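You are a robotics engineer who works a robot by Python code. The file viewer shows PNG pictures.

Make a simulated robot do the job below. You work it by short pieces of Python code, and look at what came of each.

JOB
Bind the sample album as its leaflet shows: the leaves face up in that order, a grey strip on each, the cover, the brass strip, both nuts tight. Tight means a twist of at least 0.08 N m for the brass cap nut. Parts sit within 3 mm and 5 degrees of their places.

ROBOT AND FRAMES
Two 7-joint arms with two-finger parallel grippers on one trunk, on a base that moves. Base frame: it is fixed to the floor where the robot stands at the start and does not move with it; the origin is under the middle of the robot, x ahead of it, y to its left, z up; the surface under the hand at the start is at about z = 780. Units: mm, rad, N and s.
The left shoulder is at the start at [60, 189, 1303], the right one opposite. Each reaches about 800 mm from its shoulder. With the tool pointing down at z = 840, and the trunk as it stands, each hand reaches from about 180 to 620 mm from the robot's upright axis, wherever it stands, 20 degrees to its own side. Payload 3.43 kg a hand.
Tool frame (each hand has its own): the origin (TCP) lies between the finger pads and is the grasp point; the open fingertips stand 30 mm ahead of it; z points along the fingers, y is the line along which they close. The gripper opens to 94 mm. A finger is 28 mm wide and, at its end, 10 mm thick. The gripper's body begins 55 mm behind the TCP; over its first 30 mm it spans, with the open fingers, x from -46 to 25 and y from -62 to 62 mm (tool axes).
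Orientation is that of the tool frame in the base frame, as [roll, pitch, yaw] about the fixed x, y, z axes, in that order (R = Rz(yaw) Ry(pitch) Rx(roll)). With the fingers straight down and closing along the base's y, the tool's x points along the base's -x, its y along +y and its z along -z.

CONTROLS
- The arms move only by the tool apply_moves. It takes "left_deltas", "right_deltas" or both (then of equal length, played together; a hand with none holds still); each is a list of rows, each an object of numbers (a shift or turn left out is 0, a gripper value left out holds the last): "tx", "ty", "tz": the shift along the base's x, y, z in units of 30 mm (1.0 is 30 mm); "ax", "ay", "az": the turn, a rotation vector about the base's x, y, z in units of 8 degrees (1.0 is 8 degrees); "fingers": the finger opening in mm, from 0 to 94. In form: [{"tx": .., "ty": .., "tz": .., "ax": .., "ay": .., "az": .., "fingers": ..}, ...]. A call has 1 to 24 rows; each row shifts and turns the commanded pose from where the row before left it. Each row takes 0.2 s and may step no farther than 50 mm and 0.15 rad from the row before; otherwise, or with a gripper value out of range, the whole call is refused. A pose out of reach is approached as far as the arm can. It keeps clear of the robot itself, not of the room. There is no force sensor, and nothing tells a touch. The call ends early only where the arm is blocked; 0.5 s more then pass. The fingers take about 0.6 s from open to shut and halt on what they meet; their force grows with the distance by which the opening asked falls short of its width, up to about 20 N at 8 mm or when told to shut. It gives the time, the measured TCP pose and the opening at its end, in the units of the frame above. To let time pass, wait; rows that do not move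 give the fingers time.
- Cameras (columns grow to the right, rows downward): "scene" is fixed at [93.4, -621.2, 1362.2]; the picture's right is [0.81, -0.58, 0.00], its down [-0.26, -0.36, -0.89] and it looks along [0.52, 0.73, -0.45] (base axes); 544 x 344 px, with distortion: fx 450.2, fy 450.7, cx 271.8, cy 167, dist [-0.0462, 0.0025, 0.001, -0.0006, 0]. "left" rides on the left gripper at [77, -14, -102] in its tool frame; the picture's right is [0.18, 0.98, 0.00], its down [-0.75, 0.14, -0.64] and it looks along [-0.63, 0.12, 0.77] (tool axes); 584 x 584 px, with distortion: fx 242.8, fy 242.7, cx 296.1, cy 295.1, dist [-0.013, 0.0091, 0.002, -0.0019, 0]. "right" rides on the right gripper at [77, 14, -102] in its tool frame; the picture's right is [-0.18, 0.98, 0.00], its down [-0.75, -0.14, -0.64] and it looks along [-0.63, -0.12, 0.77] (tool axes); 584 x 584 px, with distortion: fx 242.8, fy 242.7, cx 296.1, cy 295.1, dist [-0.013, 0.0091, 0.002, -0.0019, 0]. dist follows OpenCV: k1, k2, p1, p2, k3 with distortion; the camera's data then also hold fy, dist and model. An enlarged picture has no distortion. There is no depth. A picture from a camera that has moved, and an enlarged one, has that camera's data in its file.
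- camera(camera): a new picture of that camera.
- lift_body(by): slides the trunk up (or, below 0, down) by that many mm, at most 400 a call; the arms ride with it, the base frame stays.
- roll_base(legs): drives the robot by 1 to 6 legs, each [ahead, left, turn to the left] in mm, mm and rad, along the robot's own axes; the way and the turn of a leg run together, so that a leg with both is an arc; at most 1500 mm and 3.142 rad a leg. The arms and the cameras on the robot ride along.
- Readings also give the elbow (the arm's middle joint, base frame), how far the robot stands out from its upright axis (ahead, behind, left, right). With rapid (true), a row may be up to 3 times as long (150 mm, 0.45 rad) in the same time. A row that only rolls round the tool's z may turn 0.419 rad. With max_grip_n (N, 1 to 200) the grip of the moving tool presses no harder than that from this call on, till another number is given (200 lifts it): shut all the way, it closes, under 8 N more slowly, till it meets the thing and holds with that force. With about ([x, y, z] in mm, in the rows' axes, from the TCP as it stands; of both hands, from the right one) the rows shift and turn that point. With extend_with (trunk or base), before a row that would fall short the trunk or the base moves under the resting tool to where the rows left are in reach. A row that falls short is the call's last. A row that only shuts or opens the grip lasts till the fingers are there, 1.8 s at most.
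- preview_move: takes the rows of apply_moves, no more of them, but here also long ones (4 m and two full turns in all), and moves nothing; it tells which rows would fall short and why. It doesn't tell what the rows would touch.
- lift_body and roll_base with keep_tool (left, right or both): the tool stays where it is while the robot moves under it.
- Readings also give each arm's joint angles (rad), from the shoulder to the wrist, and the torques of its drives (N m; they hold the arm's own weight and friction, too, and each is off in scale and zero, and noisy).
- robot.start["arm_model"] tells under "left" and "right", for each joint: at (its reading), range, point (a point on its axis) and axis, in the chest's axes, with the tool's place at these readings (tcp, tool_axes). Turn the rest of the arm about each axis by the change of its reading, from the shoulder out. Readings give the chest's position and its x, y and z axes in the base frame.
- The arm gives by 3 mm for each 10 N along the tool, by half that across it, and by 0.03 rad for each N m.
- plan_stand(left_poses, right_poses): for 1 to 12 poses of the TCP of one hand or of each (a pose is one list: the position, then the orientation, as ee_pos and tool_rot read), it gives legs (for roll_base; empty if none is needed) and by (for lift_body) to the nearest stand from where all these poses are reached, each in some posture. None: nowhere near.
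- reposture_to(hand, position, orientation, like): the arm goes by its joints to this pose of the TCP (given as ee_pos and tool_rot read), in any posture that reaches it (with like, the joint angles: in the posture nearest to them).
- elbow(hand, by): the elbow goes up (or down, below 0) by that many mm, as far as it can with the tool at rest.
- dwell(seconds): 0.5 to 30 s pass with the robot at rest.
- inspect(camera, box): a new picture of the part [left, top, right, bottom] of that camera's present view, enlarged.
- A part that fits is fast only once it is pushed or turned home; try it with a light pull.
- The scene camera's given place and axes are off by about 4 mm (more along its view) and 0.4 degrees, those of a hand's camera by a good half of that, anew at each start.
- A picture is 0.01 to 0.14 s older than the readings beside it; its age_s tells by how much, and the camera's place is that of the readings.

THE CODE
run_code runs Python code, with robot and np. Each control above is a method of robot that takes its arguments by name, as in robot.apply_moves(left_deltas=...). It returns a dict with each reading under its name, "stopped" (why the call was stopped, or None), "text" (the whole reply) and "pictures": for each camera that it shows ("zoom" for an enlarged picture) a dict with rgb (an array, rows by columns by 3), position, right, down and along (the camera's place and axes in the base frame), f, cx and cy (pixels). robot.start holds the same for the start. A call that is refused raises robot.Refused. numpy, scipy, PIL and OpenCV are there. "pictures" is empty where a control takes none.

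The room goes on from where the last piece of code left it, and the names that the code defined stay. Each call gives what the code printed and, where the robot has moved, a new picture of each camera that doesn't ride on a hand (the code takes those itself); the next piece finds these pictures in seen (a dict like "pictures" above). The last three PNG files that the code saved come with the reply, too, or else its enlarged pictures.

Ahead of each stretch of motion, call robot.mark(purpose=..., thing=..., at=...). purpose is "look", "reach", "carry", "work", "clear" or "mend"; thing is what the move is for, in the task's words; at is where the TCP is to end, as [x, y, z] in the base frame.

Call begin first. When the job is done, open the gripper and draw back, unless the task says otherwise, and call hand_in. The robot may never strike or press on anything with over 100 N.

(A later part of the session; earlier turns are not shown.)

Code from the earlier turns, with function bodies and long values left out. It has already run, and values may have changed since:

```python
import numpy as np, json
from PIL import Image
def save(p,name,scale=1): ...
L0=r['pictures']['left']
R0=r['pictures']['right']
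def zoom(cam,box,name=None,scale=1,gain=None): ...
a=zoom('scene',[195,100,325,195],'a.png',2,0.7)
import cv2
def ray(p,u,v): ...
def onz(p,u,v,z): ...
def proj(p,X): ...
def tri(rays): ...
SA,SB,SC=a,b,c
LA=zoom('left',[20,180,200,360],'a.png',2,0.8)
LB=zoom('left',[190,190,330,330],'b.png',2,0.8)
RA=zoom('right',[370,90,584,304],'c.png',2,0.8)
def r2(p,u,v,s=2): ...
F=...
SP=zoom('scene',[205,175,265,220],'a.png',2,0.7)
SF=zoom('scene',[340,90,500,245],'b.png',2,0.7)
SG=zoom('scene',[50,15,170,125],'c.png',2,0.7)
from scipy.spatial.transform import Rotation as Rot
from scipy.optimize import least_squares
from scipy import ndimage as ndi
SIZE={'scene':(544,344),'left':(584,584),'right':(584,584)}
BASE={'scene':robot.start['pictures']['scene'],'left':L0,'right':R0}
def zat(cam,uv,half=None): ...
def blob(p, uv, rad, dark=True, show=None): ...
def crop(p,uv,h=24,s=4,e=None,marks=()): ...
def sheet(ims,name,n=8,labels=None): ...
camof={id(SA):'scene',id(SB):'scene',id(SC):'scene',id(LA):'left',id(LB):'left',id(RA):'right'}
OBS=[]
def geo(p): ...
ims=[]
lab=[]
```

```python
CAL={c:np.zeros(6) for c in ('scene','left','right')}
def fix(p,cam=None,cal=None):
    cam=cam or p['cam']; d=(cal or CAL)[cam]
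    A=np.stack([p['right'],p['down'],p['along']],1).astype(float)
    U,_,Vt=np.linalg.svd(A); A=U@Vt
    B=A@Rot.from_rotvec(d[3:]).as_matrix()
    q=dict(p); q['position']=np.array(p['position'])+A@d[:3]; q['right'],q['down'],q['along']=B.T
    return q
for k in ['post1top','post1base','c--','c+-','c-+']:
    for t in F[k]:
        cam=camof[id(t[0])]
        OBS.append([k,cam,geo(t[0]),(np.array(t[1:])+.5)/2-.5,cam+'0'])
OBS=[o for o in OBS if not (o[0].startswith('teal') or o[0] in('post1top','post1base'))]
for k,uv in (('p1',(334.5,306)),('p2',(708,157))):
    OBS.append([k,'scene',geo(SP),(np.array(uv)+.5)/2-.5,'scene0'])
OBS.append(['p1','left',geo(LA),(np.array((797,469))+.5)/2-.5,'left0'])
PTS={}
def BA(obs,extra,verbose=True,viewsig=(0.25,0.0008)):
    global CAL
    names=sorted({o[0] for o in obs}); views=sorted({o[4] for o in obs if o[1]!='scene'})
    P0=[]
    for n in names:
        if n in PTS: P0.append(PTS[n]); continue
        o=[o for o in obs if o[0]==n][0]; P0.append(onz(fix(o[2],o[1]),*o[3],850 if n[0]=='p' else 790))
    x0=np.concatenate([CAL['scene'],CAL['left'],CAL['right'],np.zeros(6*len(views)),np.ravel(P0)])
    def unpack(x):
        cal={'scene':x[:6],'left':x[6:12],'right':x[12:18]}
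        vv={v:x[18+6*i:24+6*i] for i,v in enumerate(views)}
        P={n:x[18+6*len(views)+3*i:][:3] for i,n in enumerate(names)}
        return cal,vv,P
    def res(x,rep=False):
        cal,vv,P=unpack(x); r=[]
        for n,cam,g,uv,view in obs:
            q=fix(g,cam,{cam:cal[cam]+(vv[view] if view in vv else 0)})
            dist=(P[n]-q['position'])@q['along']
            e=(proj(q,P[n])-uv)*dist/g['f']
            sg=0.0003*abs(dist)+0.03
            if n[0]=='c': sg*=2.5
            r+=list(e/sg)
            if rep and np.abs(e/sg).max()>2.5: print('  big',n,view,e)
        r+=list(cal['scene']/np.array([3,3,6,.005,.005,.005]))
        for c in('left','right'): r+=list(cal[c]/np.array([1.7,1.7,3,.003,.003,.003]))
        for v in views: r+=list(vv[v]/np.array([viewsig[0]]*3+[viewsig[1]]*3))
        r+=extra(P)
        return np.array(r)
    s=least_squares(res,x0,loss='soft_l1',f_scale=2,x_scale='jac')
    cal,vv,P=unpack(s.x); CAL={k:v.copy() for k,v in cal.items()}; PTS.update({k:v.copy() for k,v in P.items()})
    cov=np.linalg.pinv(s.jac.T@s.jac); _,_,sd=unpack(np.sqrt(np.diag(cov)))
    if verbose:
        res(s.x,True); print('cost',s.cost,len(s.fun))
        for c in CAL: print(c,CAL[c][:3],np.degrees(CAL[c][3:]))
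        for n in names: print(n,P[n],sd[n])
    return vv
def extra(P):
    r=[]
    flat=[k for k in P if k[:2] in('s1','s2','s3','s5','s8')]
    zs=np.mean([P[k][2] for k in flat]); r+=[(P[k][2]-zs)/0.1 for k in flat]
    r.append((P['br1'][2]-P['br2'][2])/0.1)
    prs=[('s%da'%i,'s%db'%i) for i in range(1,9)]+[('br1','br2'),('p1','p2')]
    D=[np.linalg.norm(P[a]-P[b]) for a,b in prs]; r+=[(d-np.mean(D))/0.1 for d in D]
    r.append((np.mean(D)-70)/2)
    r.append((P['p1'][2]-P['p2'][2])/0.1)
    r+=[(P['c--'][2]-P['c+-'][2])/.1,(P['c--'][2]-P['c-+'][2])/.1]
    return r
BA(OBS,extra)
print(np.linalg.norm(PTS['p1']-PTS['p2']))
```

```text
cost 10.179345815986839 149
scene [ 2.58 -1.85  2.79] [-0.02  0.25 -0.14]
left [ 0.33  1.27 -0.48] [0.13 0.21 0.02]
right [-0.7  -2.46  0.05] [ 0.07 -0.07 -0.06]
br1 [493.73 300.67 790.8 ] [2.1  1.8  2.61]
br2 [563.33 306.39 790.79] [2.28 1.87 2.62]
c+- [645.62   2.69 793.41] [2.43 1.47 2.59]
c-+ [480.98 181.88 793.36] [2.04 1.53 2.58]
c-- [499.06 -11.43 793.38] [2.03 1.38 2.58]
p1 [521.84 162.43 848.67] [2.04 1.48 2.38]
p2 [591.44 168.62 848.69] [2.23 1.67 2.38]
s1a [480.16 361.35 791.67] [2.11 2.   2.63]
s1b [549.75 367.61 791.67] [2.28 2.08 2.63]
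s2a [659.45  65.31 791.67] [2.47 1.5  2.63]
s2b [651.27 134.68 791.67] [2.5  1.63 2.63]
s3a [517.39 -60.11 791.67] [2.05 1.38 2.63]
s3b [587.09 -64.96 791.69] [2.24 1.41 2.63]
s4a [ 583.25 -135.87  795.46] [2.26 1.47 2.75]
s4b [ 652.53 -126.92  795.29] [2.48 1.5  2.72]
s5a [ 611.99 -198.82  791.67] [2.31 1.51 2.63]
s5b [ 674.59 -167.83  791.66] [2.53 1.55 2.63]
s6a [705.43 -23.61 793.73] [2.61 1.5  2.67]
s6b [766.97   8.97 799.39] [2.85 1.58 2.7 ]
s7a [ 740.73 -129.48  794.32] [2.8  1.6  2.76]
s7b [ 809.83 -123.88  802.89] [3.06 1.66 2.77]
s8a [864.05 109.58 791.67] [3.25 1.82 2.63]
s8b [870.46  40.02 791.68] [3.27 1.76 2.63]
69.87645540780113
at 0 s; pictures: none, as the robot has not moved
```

```python
def px(u,v,s=2): return ((u+.5)/s-.5,(v+.5)/s-.5)
def board():
    global O,TH,EX,EY,EZ,RB
    O=(PTS['p1']+PTS['p2'])/2; d=PTS['p2']-PTS['p1']; TH=np.arctan2(d[1],d[0])
    EX=np.array([np.cos(TH),np.sin(TH),0]); EY=np.array([-np.sin(TH),np.cos(TH),0]); EZ=np.array([0,0,1.]); RB=np.stack([EX,EY,EZ],1)
board()
def toB(X): return RB.T@(np.array(X)-np.array([O[0],O[1],0]))
def frB(b): return RB@np.array(b,float)+np.array([O[0],O[1],0])
def onplane(p,u,v,P0,n):
    o,d=ray(p,u,v); return o+d*((P0-o)@n)/(d@n)
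sa=fix(SA,'scene'); sb=fix(SB,'scene'); sc=fix(SC,'scene'); lb=fix(LB,'left'); la=fix(LA,'left'); ra=fix(RA,'right')
print(np.degrees(TH),O)
for nm,a_,b_ in (('top',(141,291),(806,1140)),('bot',(157,461),(814,922)),('botspine',(145,510),(866,859))):
    X,e=tri([ray(sa,*px(*a_)),ray(lb,*px(*b_))]); print(nm,toB(X),e)
leaves={'teal':((120,224),(402,363),(418,670)),'orange':((189,201),(475,338),(487,643)),'purple':((257,183),(544,314),(554,615)),'green':((323,166),(612,292),(619,590)),'pink':((387,146),(676,270),(681,565)),'red':((449,127),(741,250),(742,540)),'blue':((509,110),(803,227),(801,515)),'yellow':((568,93),(864,208),(859,492)),'cover':((629,58),(931,170),(917,472))}
for k,(ts,tf,bf) in leaves.items():
    B=onz(sa,*px(*bf),788.6)
    print(k,toB(B),toB(onplane(sa,*px(*tf),B,EY)),toB(onplane(sa,*px(*ts),B,EX)))
print('fence',[toB(onz(sa,*px(*q),788.6)) for q in((184,550),(343,647),(354,642))],toB(onplane(sa,*px(354,588),onz(sa,*px(354,642),788.6),EY)))
print('base',[toB(onz(sb,*px(*q),791.6)) for q in((424,352),(680,240),(974,420),(704,560))])
print('board',[toB(onz(sc,*px(*q),788.6)) for q in((418,678),(950,282))],toB(onz(sb,*px(63,160),788.6)))
print('rails',[toB(onz(sc,*px(*q),795)) for q in((251,80),(778,357),(336,44),(860,298))])
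print('nuts',[toB(onz(sc,*px(*q),800)) for q in((275,108),(685,232))])
print('table edge',toB(onz(lb,*px(600,20),780)),toB(onz(ra,*px(300,160),780)))
for k in PTS: print(k,toB(PTS[k]))
SD=zoom('scene',[0,150,310,344],'a.png',2,0.6)
SE=zoom('scene',[400,110,544,344],'b.png',2,0.8)
LC=zoom('left',[60,0,340,280],'c.png',1.5,0.6)
```

```text
5.082286551528657 [556.64 165.52 848.68]
top [ 66.98 219.63 884.45] [0.11614397900034655, 0.11614397900053135]
bot [ 69.36 219.9  813.77] [0.43503129522258216, 0.43503129522240674]
botspine [ 70.17 232.01 788.05] [0.6437185432514687, 0.6437185432512585]
teal [ 73.23  63.72 788.6 ] [ 70.23  63.72 908.14] [ 73.23 241.4  902.66]
orange [103.83  63.14 788.6 ] [100.98  63.14 908.65] [103.83 240.92 904.17]
purple [135.3  63.6 788.6] [131.79  63.6  908.72] [135.3  241.31 903.42]
green [165.71  62.77 788.6 ] [162.06  62.77 908.87] [165.71 240.19 903.17]
pink [196.17  62.66 788.6 ] [192.    62.66 909.14] [196.17 239.22 904.32]
red [227.25  62.78 788.6 ] [223.61  62.78 908.36] [227.25 239.31 904.81]
blue [258.69  63.41 788.6 ] [255.15  63.41 908.88] [258.69 240.06 904.4 ]
yellow [289.57  63.06 788.6 ] [286.25  63.06 908.48] [289.57 239.69 904.63]
cover [319.43  60.81 788.6 ] [319.09  60.81 916.12] [319.43 235.93 914.06]
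fence [array([ 61.52, 193.  , 788.6 ]), array([ 62.92,  94.14, 788.6 ]), array([ 68.08,  94.53, 788.6 ])] [ 68.98  94.53 810.22]
base [array([-63.03,  10.52, 791.6 ]), array([ 64.23,  12.25, 791.6 ]), array([  66.04, -159.61,  791.6 ]), array([ -62.56, -159.62,  791.6 ])]
board [array([ -94.22, -392.07,  788.6 ]), array([ 342.73, -389.62,  788.6 ])] [-95.16 243.99 788.6 ]
rails [array([199.54,  28.06, 795.  ]), array([ 201.71, -370.19,  795.  ]), array([279.89,  28.64, 795.  ]), array([ 281.55, -369.49,  795.  ])]
nuts [array([179.15, -16.49, 800.  ]), array([ 257.23, -273.12,  800.  ])]
table edge [-115.67  165.56  780.  ] [-111.98 -319.07  780.  ]
br1 [-50.69 140.19 790.8 ]
br2 [ 19.14 139.73 790.79]
c+- [  74.21 -170.07  793.41]
c-+ [-73.92  23.   793.36]
c-- [ -73.02 -171.16  793.38]
p1 [-34.94   0.   848.67]
p2 [ 34.94  -0.   848.69]
s1a [-58.83 201.84 791.67]
s1b [ 11.04 201.91 791.67]
s2a [  93.53 -108.93  791.67]
s2b [ 91.53 -39.1  791.67]
s3a [ -59.09 -221.27  791.67]
s3b [   9.91 -232.27  791.69]
s4a [  -0.2  -302.56  795.46]
s4b [  69.61 -299.79  795.29]
s5a [  22.86 -367.81  791.67]
s5b [  87.96 -342.49  791.66]
s6a [ 131.46 -201.56  793.73]
s6b [ 195.63 -174.56  799.39]
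s7a [ 157.23 -310.15  794.32]
s7b [ 226.55 -310.69  802.89]
s8a [301.25 -82.95 791.67]
s8b [ 301.47 -152.8   791.68]
at 0 s; pictures: a.png, b.png, c.png
```

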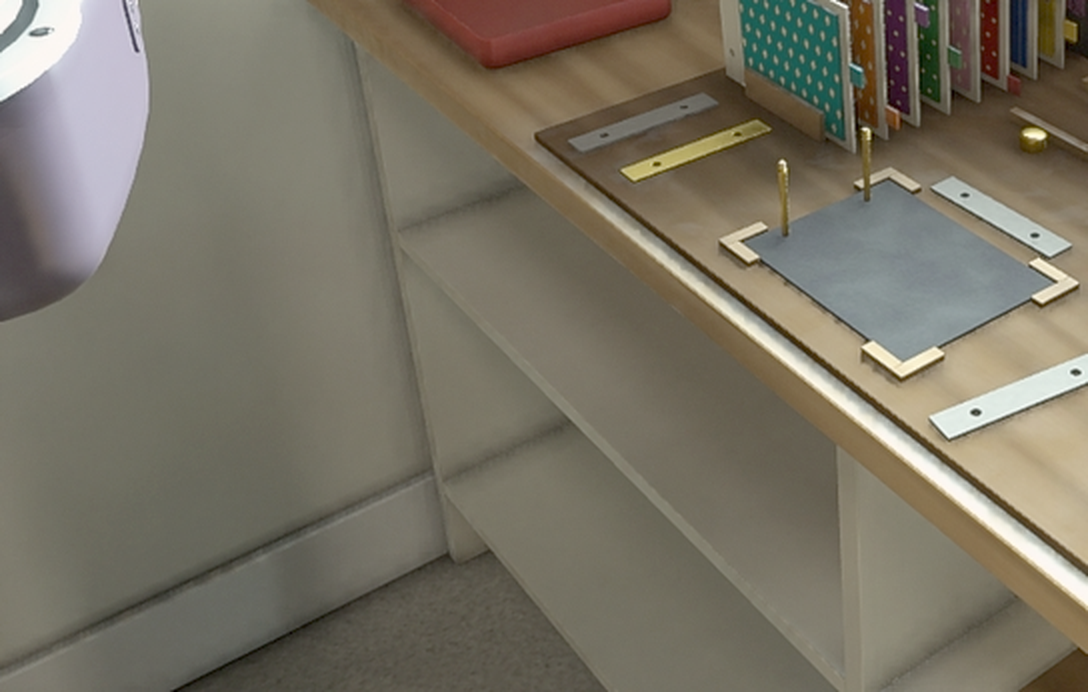

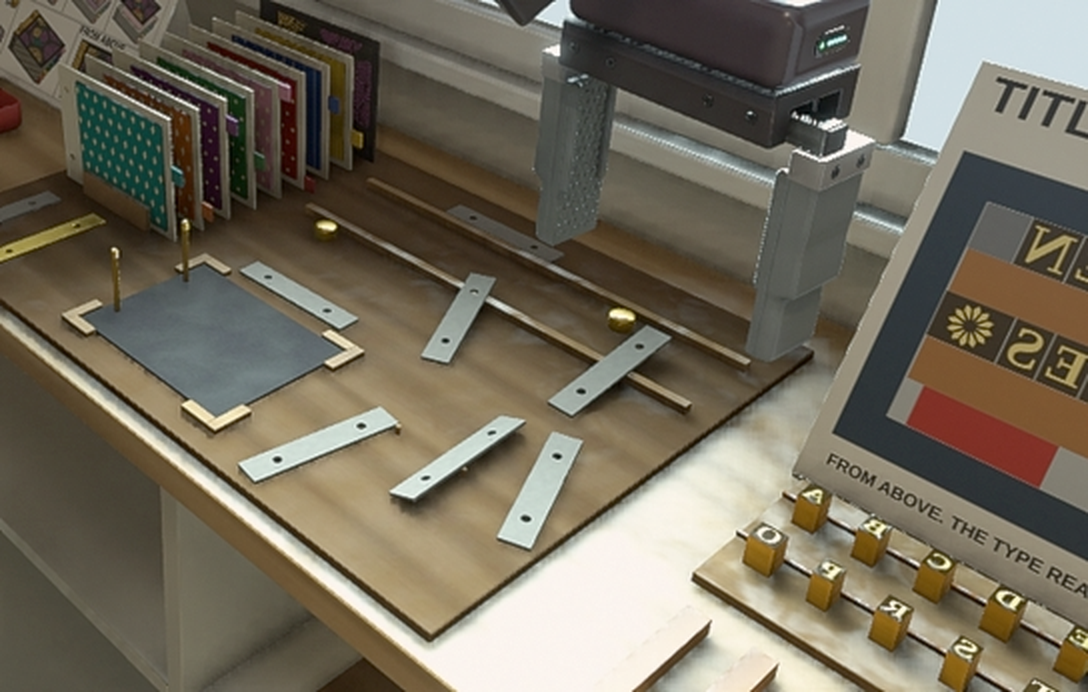

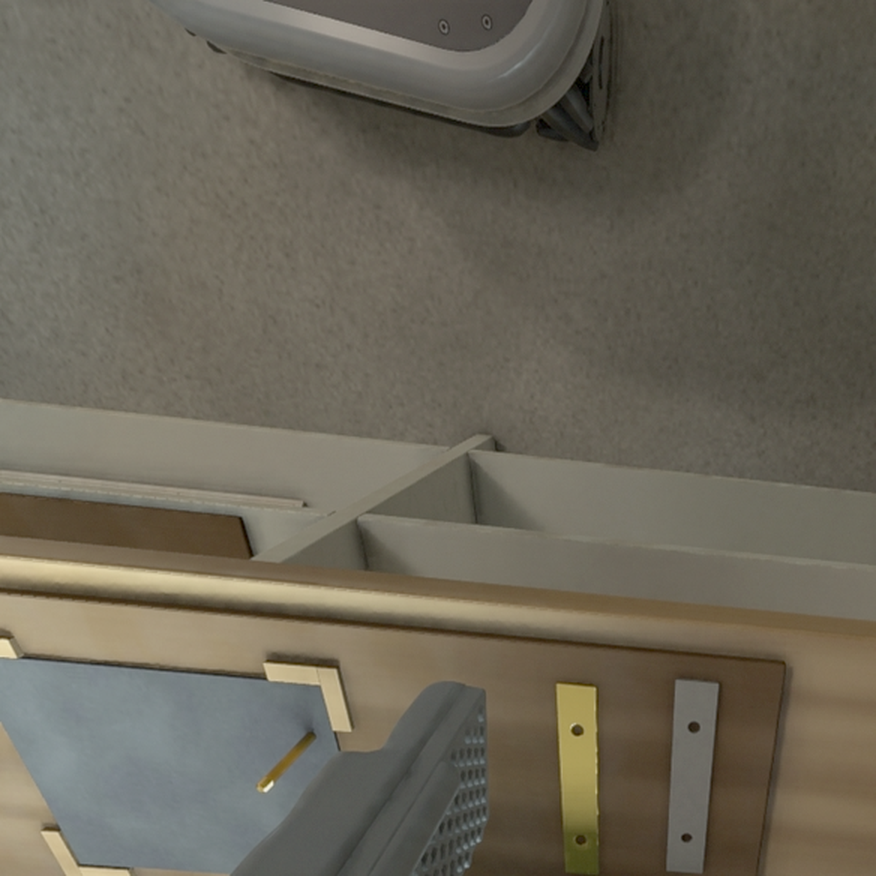

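```python
lc=fix(LC,'left')
print('shelf',toB(onz(lc,*px(487,435,1.5),0)),'base front',onz(lc,*px(400,120,1.5),60),onz(lc,*px(597,148,1.5),40))
print('wall foot',toB(onz(sa,*px(930,378),780)),toB(onz(sa,*px(1085,450),780)))
SE=zoom('scene',[230,40,544,240],'a.png',2,0.8)
RC=zoom('right',[420,260,584,424],'b.png',1.5,0.8)
LD=zoom('left',[0,300,150,450],'c.png',1.5,0.8)
```

```text
shelf [-65.29 -98.62   0.  ] base front [231.83  -4.53  60.  ] [213.04 189.37  40.  ]
wall foot [400.78 133.02 780.  ] [398.71  42.76 780.  ]
at 0 s; pictures: a.png, b.png, c.png
```

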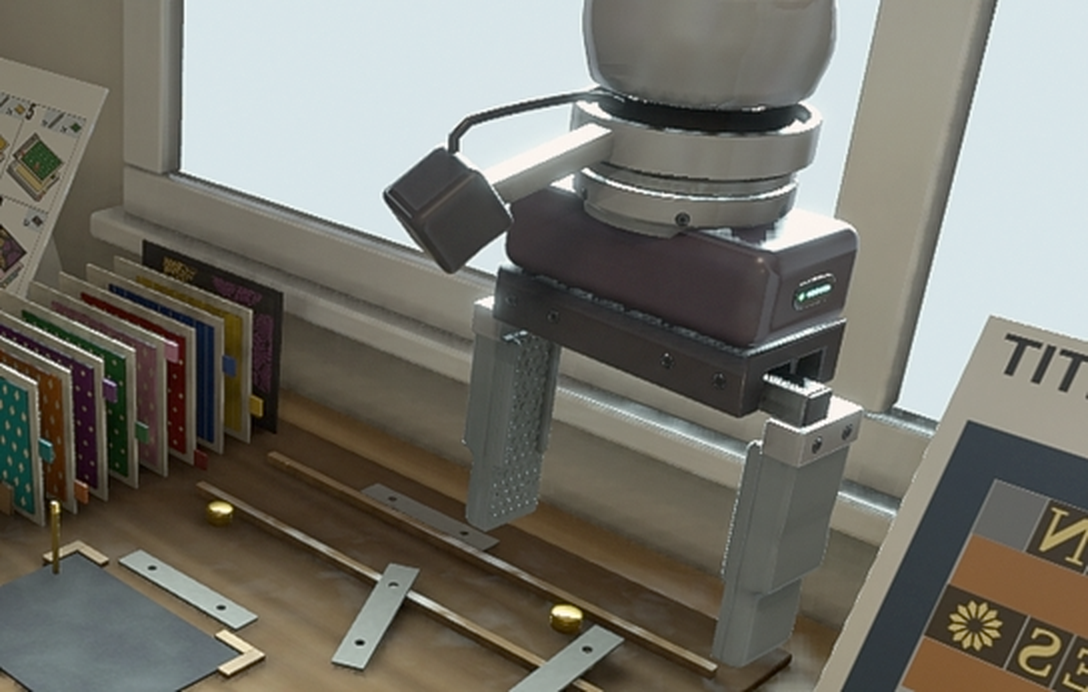

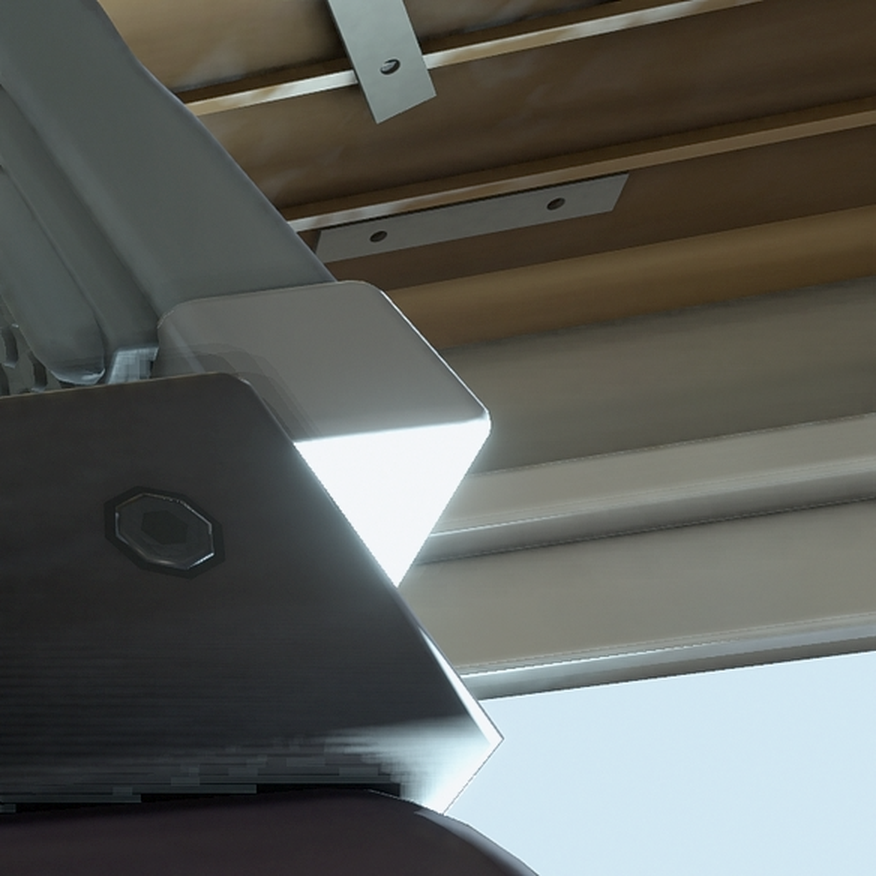

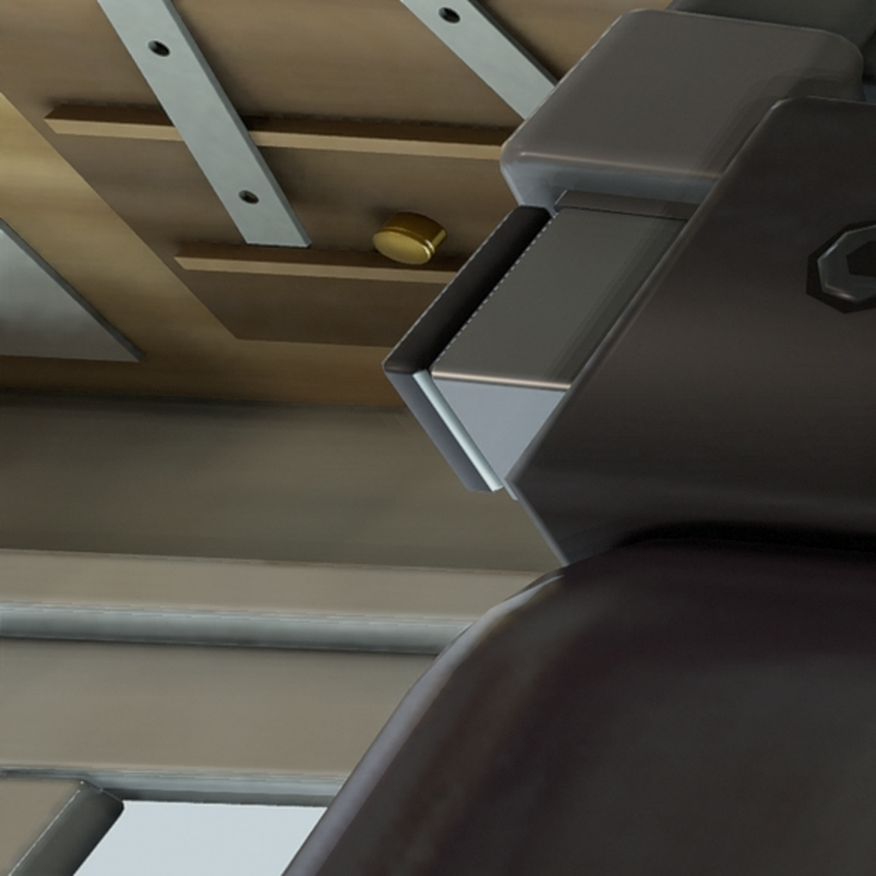

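```python
se=fix(SE,'scene'); rc=fix(RC,'right'); ld=fix(LD,'left')
def tri2(rays):
    rr=[]
    for o,d in rays:
        o=toB(o); d=RB.T@d; o[1]=0; d[1]=0; rr.append((o,d/np.linalg.norm(d)))
    return tri(rr)
print('bot',tri2([ray(se,*px(330,337)),ray(rc,*px(600,458,1.5)),ray(ld,*px(200,556,1.5))]))
print('top',tri2([ray(se,*px(330,308)),ray(rc,*px(600,515,1.5)),ray(ld,*px(200,607,1.5))]))
print('junc',tri2([ray(se,*px(330,288)),ray(rc,*px(600,548,1.5)),ray(ld,*px(200,644,1.5))]))
print('wall',toB(onz(rc,*px(600,322,1.5),780)),toB(onz(ld,*px(200,402,1.5),780)))
s0=fix(BASE['scene'],'scene'); r0=fix(R0,'right'); l0=fix(L0,'left')
cb=onz(s0,455,270,780); print('title card foot',toB(cb),toB(onplane(s0,517,131,cb,EY)),toB(onz(r0,537/1.5,447/1.5,780)))
lf=onz(fix(a,'scene'),0,0,780)
print('leaflet foot',toB(onz(s0,156,121,780)),toB(onz(l0,459/1.5,485/1.5,780)),toB(onz(l0,722/1.5,501/1.5,780)))
AM=robot.start['arm_model']
def fk(side,q,full=False):
    m=AM[side]; R=np.eye(3); t=np.zeros(3); pts=[]
    for i in range(7):
        ax=np.array(m['axis'][i]); ax=ax/np.linalg.norm(ax); p=np.array(m['point'][i])
        pts.append(R@p+t)
        Ri=Rot.from_rotvec(ax*(q[i]-m['at'][i])).as_matrix()
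        t=t+R@(p-Ri@p); R=R@Ri
    P=R@np.array(m['tcp'])+t; T=R@np.array(m['tool_axes']).T
    return (P,T,np.array(pts)) if full else (P,T)
print(fk('right',robot.start['right_joint angles']))
for s in('left','right'):
    pts=fk(s,AM[s]['at'],True)[2]; print(np.linalg.norm(np.diff(pts,axis=0),axis=1))
```

```text
bot (array([373.59,   0.  , 868.44]), [4.31728924490551, 2.3959982459640514, 1.9266347981064769])
top (array([412.54,   0.  , 872.29]), [3.185821707892785, 2.0691980872449562, 1.1198311276720574])
junc (array([416.56,   0.  , 886.46]), [1.4043064207650104, 0.971113677957419, 0.4345300896142703])
wall [405.09 -27.62 780.  ] [ 409.92 -446.49  780.  ]
title card foot [ 214.14 -449.21  780.  ] [ 353.77 -449.21 1043.05] [ 209.51 -452.3   780.  ]
leaflet foot [158.05 690.79 780.  ] [164.75 268.37 780.  ] [161.42 694.72 780.  ]
(array([ 485.56, -356.76, -183.82]), array([[-1.,  0.,  0.],
       [ 0.,  1.,  0.],
       [-0.,  0., -1.]]))
[100.   158.82 162.49  93.34 183.87  70.  ]
[100.   158.73 162.57  93.22 183.98  70.  ]
at 0 s; pictures: none, as the robot has not moved
```

```python
LE=zoom('left',[170,0,270,100],'a.png',1.5,0.55)
LF=zoom('left',[160,110,260,210],'b.png',1.5,0.6)
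RD=zoom('right',[300,0,500,200],'c.png',1.5,0.6)
```

```text
at 0 s; pictures: a.png, b.png, c.png
```

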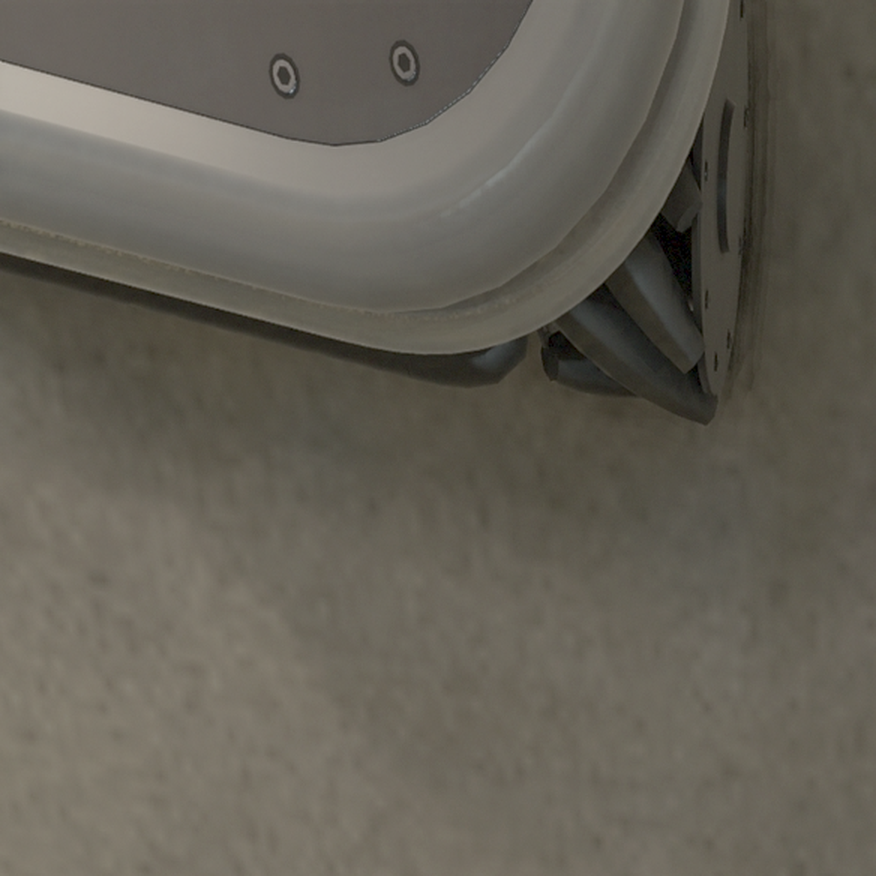

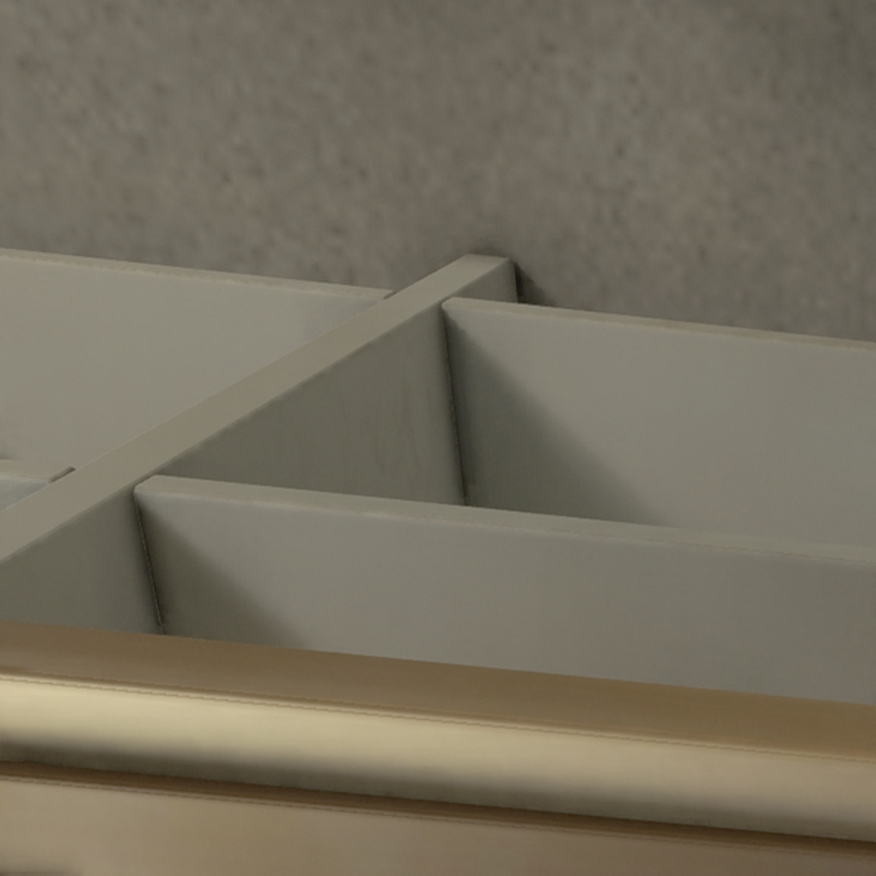

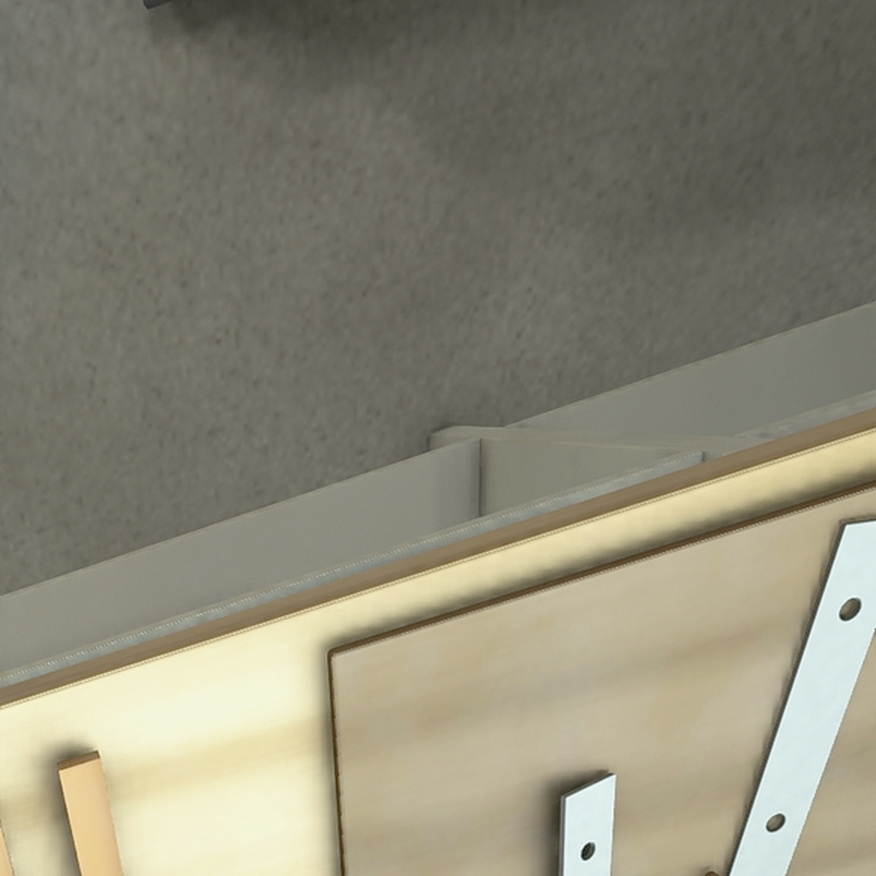

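```python
le=fix(LE,'left'); lf=fix(LF,'left'); rd=fix(RD,'right')
for z in(50,65,80): print(z,onz(le,*px(708,422,1.5),z),onz(le,*px(725,180,1.5),z),onz(le,*px(480,387,1.5),z),onz(rd,*px(148,10,1.5),z))
for z in(150,200,250): print(z,[onz(le,*px(*q,1.5),z)[:2] for q in((0,254),(420,354),(540,325),(660,215),(728,0))])
print(toB(onz(lf,*px(490,257,1.5),0)),toB(onz(rd,*px(437,430,1.5),0)))
LIM={s:np.array(AM[s]['range']) for s in AM}
def ik(side,Pc,Tc,q0,wpost=3.0):
    lo,hi=LIM[side].T; mid=(lo+hi)/2; hr=(hi-lo)/2
    def f(q):
        P,T=fk(side,q)
        return np.concatenate([P-Pc,300*Rot.from_matrix(T@Tc.T).as_rotvec(),wpost*0.1*((q-mid)/hr)**5])
    s=least_squares(f,np.clip(q0,lo+.02,hi-.02),bounds=(lo+.01,hi-.01))
    return s.x,np.linalg.norm(s.fun[:6]),np.min(np.minimum(s.x-lo,hi-s.x))
def Rx(a): return Rot.from_euler('x',a,degrees=True).as_matrix()
def Ry(a): return Rot.from_euler('y',a,degrees=True).as_matrix()
def Rz(a): return Rot.from_euler('z',a,degrees=True).as_matrix()
def Tdown(xaz): return Rz(xaz)@np.diag([1.,-1,-1])   # tool x azimuth (deg), board axes
def Track(a):
    z=np.array([0,np.sin(np.radians(a)),-np.cos(np.radians(a))]); x=np.array([0,np.cos(np.radians(a)),np.sin(np.radians(a))]); return np.stack([x,np.cross(z,x),z],1)
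def Tplace(a,t): return Rx(-t)@Ry(90)@Track(a)
print(Tplace(68,12))
A=68
QS=np.array([0,0.8,0.3,1.3,1.6,-1.3,0]); QD=np.array([0,0.8,0.3,1.3,0,0.5,0])
TG={'right':[('cover',(320,62,895),Track(A),QS),('teal',(70,62,890),Track(A),QS),('pull',(70,-120,925),Track(A),QS),('place',(40,-155,850),Tplace(A,12),QS),('out',(45,-215,860),Tplace(A,12),QS),
 ('s8',(310,-118,819),Tdown(90),QD),('s8n',(310,-118,819),Tdown(-90),QD),('s7',(192,-310,825),Tdown(180),QD),('s3',(-25,-227,819),Tdown(171),QD),('s5',(55,-355,819),Tdown(200),QD),('post',(0,0,825),Tdown(180),QD),('n2',(257,-273,820),Tdown(180),QD),('s2',(92,-74,819),Tdown(90),QD)],
 'left':[('s1',(-24,202,819),Tdown(180),QD),('post',(0,0,825),Tdown(180),QD),('park',(-15,190,950),Tdown(180),QD)]}
def test(h,ax,ay,cz,show=True):
    C=Rz(h); c=np.array([ax,ay,cz]); out=[]
    for s in TG:
        for n,P,T,q0 in TG[s]:
            best=None
            for j5 in ((1,-1) if q0 is QS else (1,)):
              for j7 in (-2,0,2):
                q=q0.copy(); q[4]*=j5; q[6]=j7
                r=ik(s,C.T@(np.array(P)-c),C.T@T,q)
                if best is None or (round(r[1],0),-r[2])<(round(best[1],0),-best[2]): best=r
            if show: print(s[0],n,best[0],round(best[1],1),round(best[2],2))
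test(45,-380,-60,1190)
```

```text
50 [216.23 189.32  50.  ] [154.83 191.01  50.  ] [222.79 106.21  50.  ] [ 216.05 -184.76   50.  ]
65 [217.41 191.46  65.  ] [156.83 193.12  65.  ] [223.88 109.46  65.  ] [ 218.57 -186.78   65.  ]
80 [218.58 193.6   80.  ] [158.83 195.24  80.  ] [224.97 112.72  80.  ] [ 221.08 -188.8    80.  ]
150 [array([228.46, -25.77]), array([225.98, 108.27]), array([211.78, 147.37]), array([179.7 , 185.01]), array([130.58, 203.22])]
200 [array([232.16,  -7.35]), array([229.8 , 120.09]), array([216.31, 157.26]), array([185.8 , 193.05]), array([139.11, 210.36])]
250 [array([235.87,  11.06]), array([233.63, 131.91]), array([220.84, 167.15]), array([191.91, 201.09]), array([147.63, 217.5 ])]
[ -64.64 -100.64    0.  ] [ -67.1  -104.33    0.  ]
[[ 0.93  0.   -0.37]
 [ 0.37 -0.21  0.91]
 [-0.08 -0.98 -0.19]]
r cover [ 0.74  1.51  0.28  0.54 -1.83 -1.28 -2.28] 0.0 0.5
r teal [ 0.7   1.32 -0.01  2.1  -1.38 -1.22  2.85] 0.0 0.15
r pull [ 1.3   0.46  1.41  1.   -2.17 -1.33 -2.9 ] 0.0 0.1
r place [ 1.31  1.53  0.09  1.44 -2.5  -1.44 -1.44] 0.0 0.36
r out [ 1.43  1.54  0.06  1.31 -2.62 -1.57 -1.38] 0.0 0.24
r s8 [ 0.72  1.41 -0.02  1.07 -0.    0.68  1.64] 0.0 0.28
r s8n [ 0.72  1.41 -0.02  1.07 -0.    0.68 -1.5 ] 0.0 0.28
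r s7 [ 1.16  1.13  0.14  1.54 -0.01  0.34 -0.37] 0.0 0.6
r s3 [ 1.18  0.55  1.02  1.88  0.01 -0.3  -0.24] 0.0 0.64
r s5 [ 1.45  0.86  0.51  1.73 -0.04  0.05 -0.97] 0.0 0.81
r post [ 0.15  0.61  0.86  1.78  0.   -0.11  0.64] 0.0 0.78
r n2 [ 1.04  1.27  0.06  1.3  -0.    0.52 -0.25] 0.0 0.44
r s2 [ 0.53  0.78  0.64  1.73  0.89 -0.    0.94] 0.0 0.84
l s1 [-0.59  1.21  0.09  1.4   0.    0.44 -0.2 ] 0.0 0.52
l post [-1.02  1.28  0.04  1.27  0.    0.55  0.23] 0.0 0.41
l park [-0.62  0.93  0.01  1.57  0.    0.64 -0.17] 0.0 0.32
at 0 s; pictures: none, as the robot has not moved
```

```python
def Track(a):
    z=np.array([0,np.sin(np.radians(a)),-np.cos(np.radians(a))]); x=-np.array([0,np.cos(np.radians(a)),np.sin(np.radians(a))]); return np.stack([x,np.cross(z,x),z],1)
A=72
TG['right'][:5]=[('cover',(320,62,895),Track(62),QS),('teal',(70,62,890),Track(A),QS),('pull',(70,-120,925),Track(A),QS),('place',(40,-155,850),Tplace(A,12),QS),('out',(45,-215,860),Tplace(A,12),QS)]
for ay,cz in ((-90,1150),(-90,1220)):
    print(ay,cz); test(45,-386,ay,cz)
for uv in((10,238),(37,215),(40,160)):
    o,d=ray(s0,*uv); t=((np.array([60,-189])-o[:2])@d[:2])/(d[:2]@d[:2]); X=o+t*d; print(X,np.linalg.norm(X[:2]-[60,-189]))
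print(toB(s0['position']), toB(onz(l0,872/1.5,340/1.5,780)))
```

```text
-90 1150
r cover [ 0.67  1.39  0.13  0.82 -1.87 -1.16  0.9 ] 0.0 0.59
r teal [ 0.61  0.73  0.91  1.55 -1.38 -1.26 -0.04] 0.0 0.74
r pull [ 1.22  0.93  0.34  1.92 -2.   -1.24 -0.04] 0.0 0.65
r place [ 1.26  1.38  0.1   1.65 -2.37 -1.38  1.64] 0.0 0.49
r out [ 1.39  1.38  0.08  1.54 -2.51 -1.48  1.72] 0.0 0.35
r s8 [ 0.66  1.33 -0.04  1.11 -0.    0.75  1.7 ] 0.0 0.21
r s8n [ 0.66  1.33 -0.04  1.1  -0.    0.75 -1.45] 0.0 0.21
r s7 [ 1.09  1.01  0.13  1.63 -0.    0.37 -0.3 ] 0.0 0.58
r s3 [ 1.02  0.37  1.    2.    0.01 -0.23 -0.08] 0.0 0.57
r s5 [ 1.36  0.66  0.61  1.78 -0.02  0.09 -0.9 ] 0.0 0.78
r post [ 0.07  0.53  0.75  1.85 -0.01  0.01  0.72] 0.0 0.72
r n2 [ 0.98  1.16  0.04  1.38 -0.    0.55 -0.19] 0.0 0.41
r s2 [ 0.44  0.64  0.64  1.74 -0.01  0.11  1.92] 0.0 0.83
l s1 [-0.53  1.15  0.06  1.42  0.    0.52 -0.25] 0.0 0.44
l post [-0.96  1.18  0.03  1.35  0.    0.59  0.17] 0.0 0.37
l park [-0.56  0.89 -0.03  1.53  0.    0.75 -0.23] 0.0 0.21
-90 1220
r cover [ 0.67  1.7   0.02  0.58 -1.88 -1.17  0.94] 0.0 0.47
r teal [ 0.61  0.97  0.94  1.3  -1.38 -1.27 -0.07] 0.0 0.71
r pull [ 1.23  1.24  0.18  1.85 -1.97 -1.2  -0.13] 0.0 0.63
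r place [ 1.26  1.61  0.1   1.41 -2.37 -1.39  1.66] 0.0 0.49
r out [ 1.4   1.61  0.08  1.3  -2.51 -1.5   1.73] 0.0 0.35
r s8 [ 0.66  1.54 -0.05  0.92 -0.    0.73  1.7 ] 0.0 0.23
r s8n [ 0.66  1.54 -0.05  0.92 -0.    0.73 -1.45] 0.0 0.23
r s7 [ 1.09  1.2   0.16  1.49 -0.01  0.3  -0.3 ] 0.0 0.61
r s3 [ 1.02  0.69  1.    1.81  0.   -0.36 -0.08] 0.0 0.66
r s5 [ 1.36  0.87  0.66  1.61 -0.49  0.   -0.43] 0.0 0.89
r post [ 0.07  0.76  0.8   1.67  0.   -0.09  0.71] 0.0 0.86
r n2 [ 0.98  1.35  0.06  1.23 -0.    0.5  -0.19] 0.0 0.46
r s2 [ 0.44  0.93  0.56  1.66  0.93 -0.    0.98] 0.0 0.91
l s1 [-0.53  1.33  0.08  1.26  0.    0.47 -0.26] 0.0 0.49
l post [-0.96  1.37  0.04  1.19  0.    0.54  0.17] 0.0 0.42
l park [-0.56  1.02  0.02  1.48  0.    0.62 -0.23] 0.0 0.34
[  98.71 -189.11 1109.81] 38.70611114577257
[ 126.39 -193.51 1128.08] 66.54323923128085
[ 140.4  -197.17 1184.47] 80.81456922019551
[-526.99 -741.75 1362.6 ] [-113.3   702.18  780.  ]
at 0 s; pictures: none, as the robot has not moved
```

```python
def st(r=None):
    global ST
    ST=r if r is not None else robot.camera(camera='scene')
    return ST
def pose(side,r=None):
    r=r or ST
    return np.array(r[side+'_ee_pos']),Rot.from_euler('xyz',r[side+'_tool_rot']).as_matrix()
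def show(r,sides=('left','right')):
    st(r)
    print('t',r['time_s'],'stopped',r['stopped'])
    for s in sides:
        P,T=pose(s,r); print(s,'B',toB(P),'grip',r[s+'_gripper_width'],'q',np.array(r[s+'_joint angles']),'z',RB.T@T[:,2],'x',RB.T@T[:,0])
D=frB((-386,-78,0))[:2]-np.array([1.0,1.0]); th=TH+np.radians(42)
v=Rz(-np.degrees(th/2))[:2,:2]@D/np.sinc(th/2/np.pi); print(D,th,v)
robot.mark(purpose='reach',thing='red leaf',at=[float(x) for x in frB((224,60,890))])
r=robot.roll_base(legs=[[float(v[0]),float(v[1]),float(th)]],keep_tool='left'); show(r); print(r['text'])
```

```text
[178.07  52.63] 0.821740919691622 [189.56 -23.53]
t 7.1 stopped None
left B [-162.82  217.46 1062.6 ] grip 93.8 q [-0.39  0.44  0.46  1.94 -0.    0.3  -0.42] z [-0. -0. -1.] x [-1.    0.07  0.  ]
right B [ 215.56   -8.45 1117.  ] grip 94.0 q [ 0.37  0.78  0.05  1.57  0.    0.74 -0.37] z [-0. -0. -1.] x [-0.73 -0.68  0.  ]
time_s: 7.1
left_ee_pos: [375.2, 367.7, 1062.6]
left_tool_rot: [-3.141, -0.002, -3.125]
left_gripper_width: 93.8
left_joint angles: [-0.391, 0.443, 0.461, 1.941, -0.003, 0.297, -0.424]
left_joint torques: [-0.94, -10.96, -6.47, -2.13, 0.12, 0.0, -0.1]
left_elbow: [274.0, 317.9, 1519.5]
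right_ee_pos: [772.1, 176.2, 1117.0]
right_tool_rot: [-3.141, -0.001, -2.306]
right_gripper_width: 94.0
right_joint angles: [0.374, 0.775, 0.049, 1.574, 0.0, 0.744, -0.374]
right_joint torques: [-0.18, -18.0, -7.13, -3.5, 0.32, 0.01, -0.01]
right_elbow: [581.2, 85.9, 1497.8]
trunk travel left (down, up): [-875.0, 115.0]
robot x, y, heading: [179.4, 52.5, 0.836]
stands out: [543.0, 263.0, 273.0, 420.0]
chest position: [179.6, 55.2, 1303.8]
chest axes: [[0.6717, 0.7408, -0.0021], [-0.7408, 0.6717, 0.0011], [0.0022, 0.0008, 1.0]]
at 7 s; pictures: scene
```

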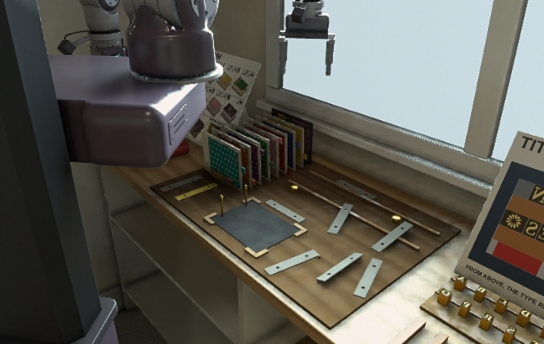

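```python
def cam(c):
    r=robot.camera(camera=c); p=r['pictures'][c]; p['cam']=c; BASE[c]=p; st(r); return p
R1=cam('right'); save(R1,'a.png',1.7)
L1=cam('left'); save(L1,'b.png',1.5)
print(ST['right_ee_pos'],R1['position'])
```

```text
Traceback (most recent call last):
  File "code16", line 6, in <module>
    print(ST['right_ee_pos'],R1['position'])
          ~~^^^^^^^^^^^^^^^^
KeyError: 'right_ee_pos'
at 7 s; pictures: a.png, b.png
```

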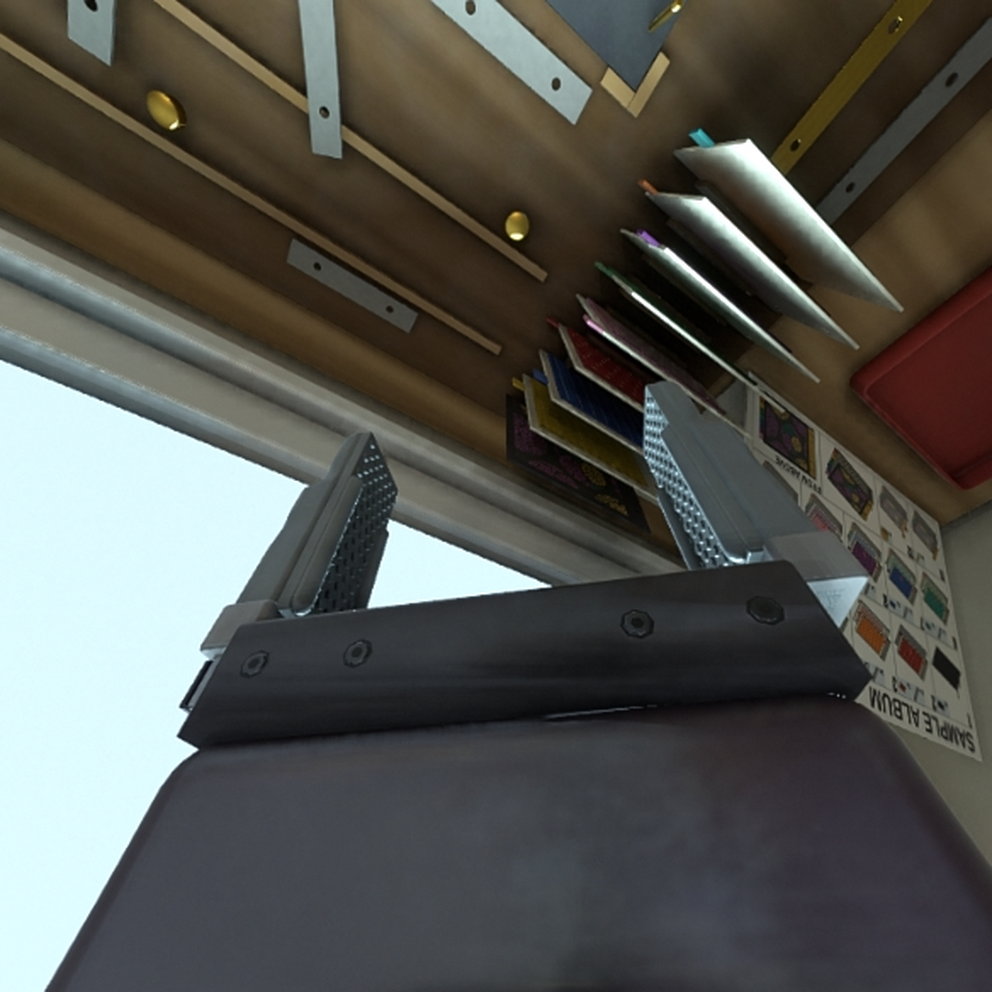

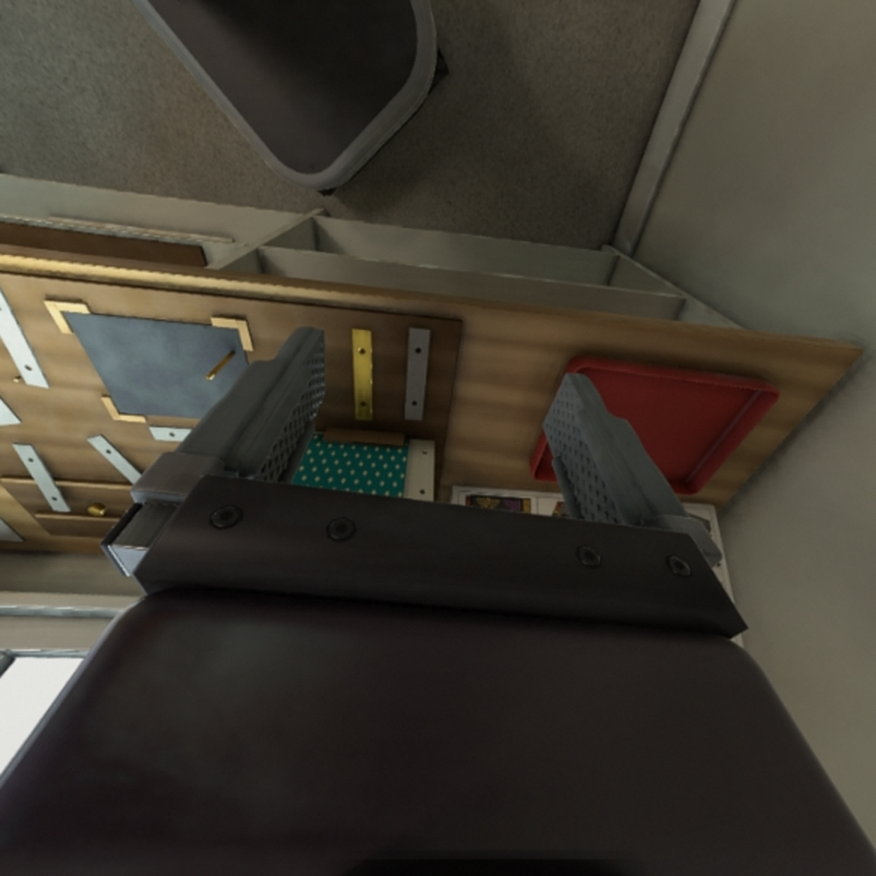

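```python
def cam(c):
    r=robot.camera(camera=c); p=r['pictures'][c]; p['cam']=c; BASE[c]=p; return p
ST=r
def observe(c,names,view,add=True):
    ims=[];lab=[];new=[]
    b=fix(BASE[c],c)
    for k in names:
        X=PTS[k]; uv=proj(b,X)
        if not(8<uv[0]<SIZE[c][0]-8 and 6<uv[1]<SIZE[c][1]-6): print('out',k); continue
        p=zat(c,uv); q=fix(p); uv=proj(q,X); rad=3.3*p['f']/((X-q['position'])@q['along'])
        cc,e=blob(p,uv,rad*1.1)
        h=int(max(rad*1.7,12)); im=crop(p,cc,h,4,e,[uv]); ims.append(cv2.resize(im,(144,144),interpolation=cv2.INTER_AREA)); lab.append(k+c[0])
        if e is not None: new.append([k,c,geo(p),cc,view])
    if add: OBS.extend(new)
    return ims,lab
i1,l1=observe('right',['s2a','s2b','s6b','s7b','s8a','s8b','br1','br2','s1a','s1b'],'right1')
i2,l2=observe('left',['br1','br2','s1a','s1b','s2a','s3b'],'left1')
sheet(i1+i2,'a.png',8,l1+l2)
RE=zoom('right',[155,120,265,230],'b.png',1.7,0.6)
RF=zoom('right',[285,65,445,325],'c.png',1.9,0.6)
```

```text
out s7b
at 7 s; pictures: a.png, b.png, c.png
```

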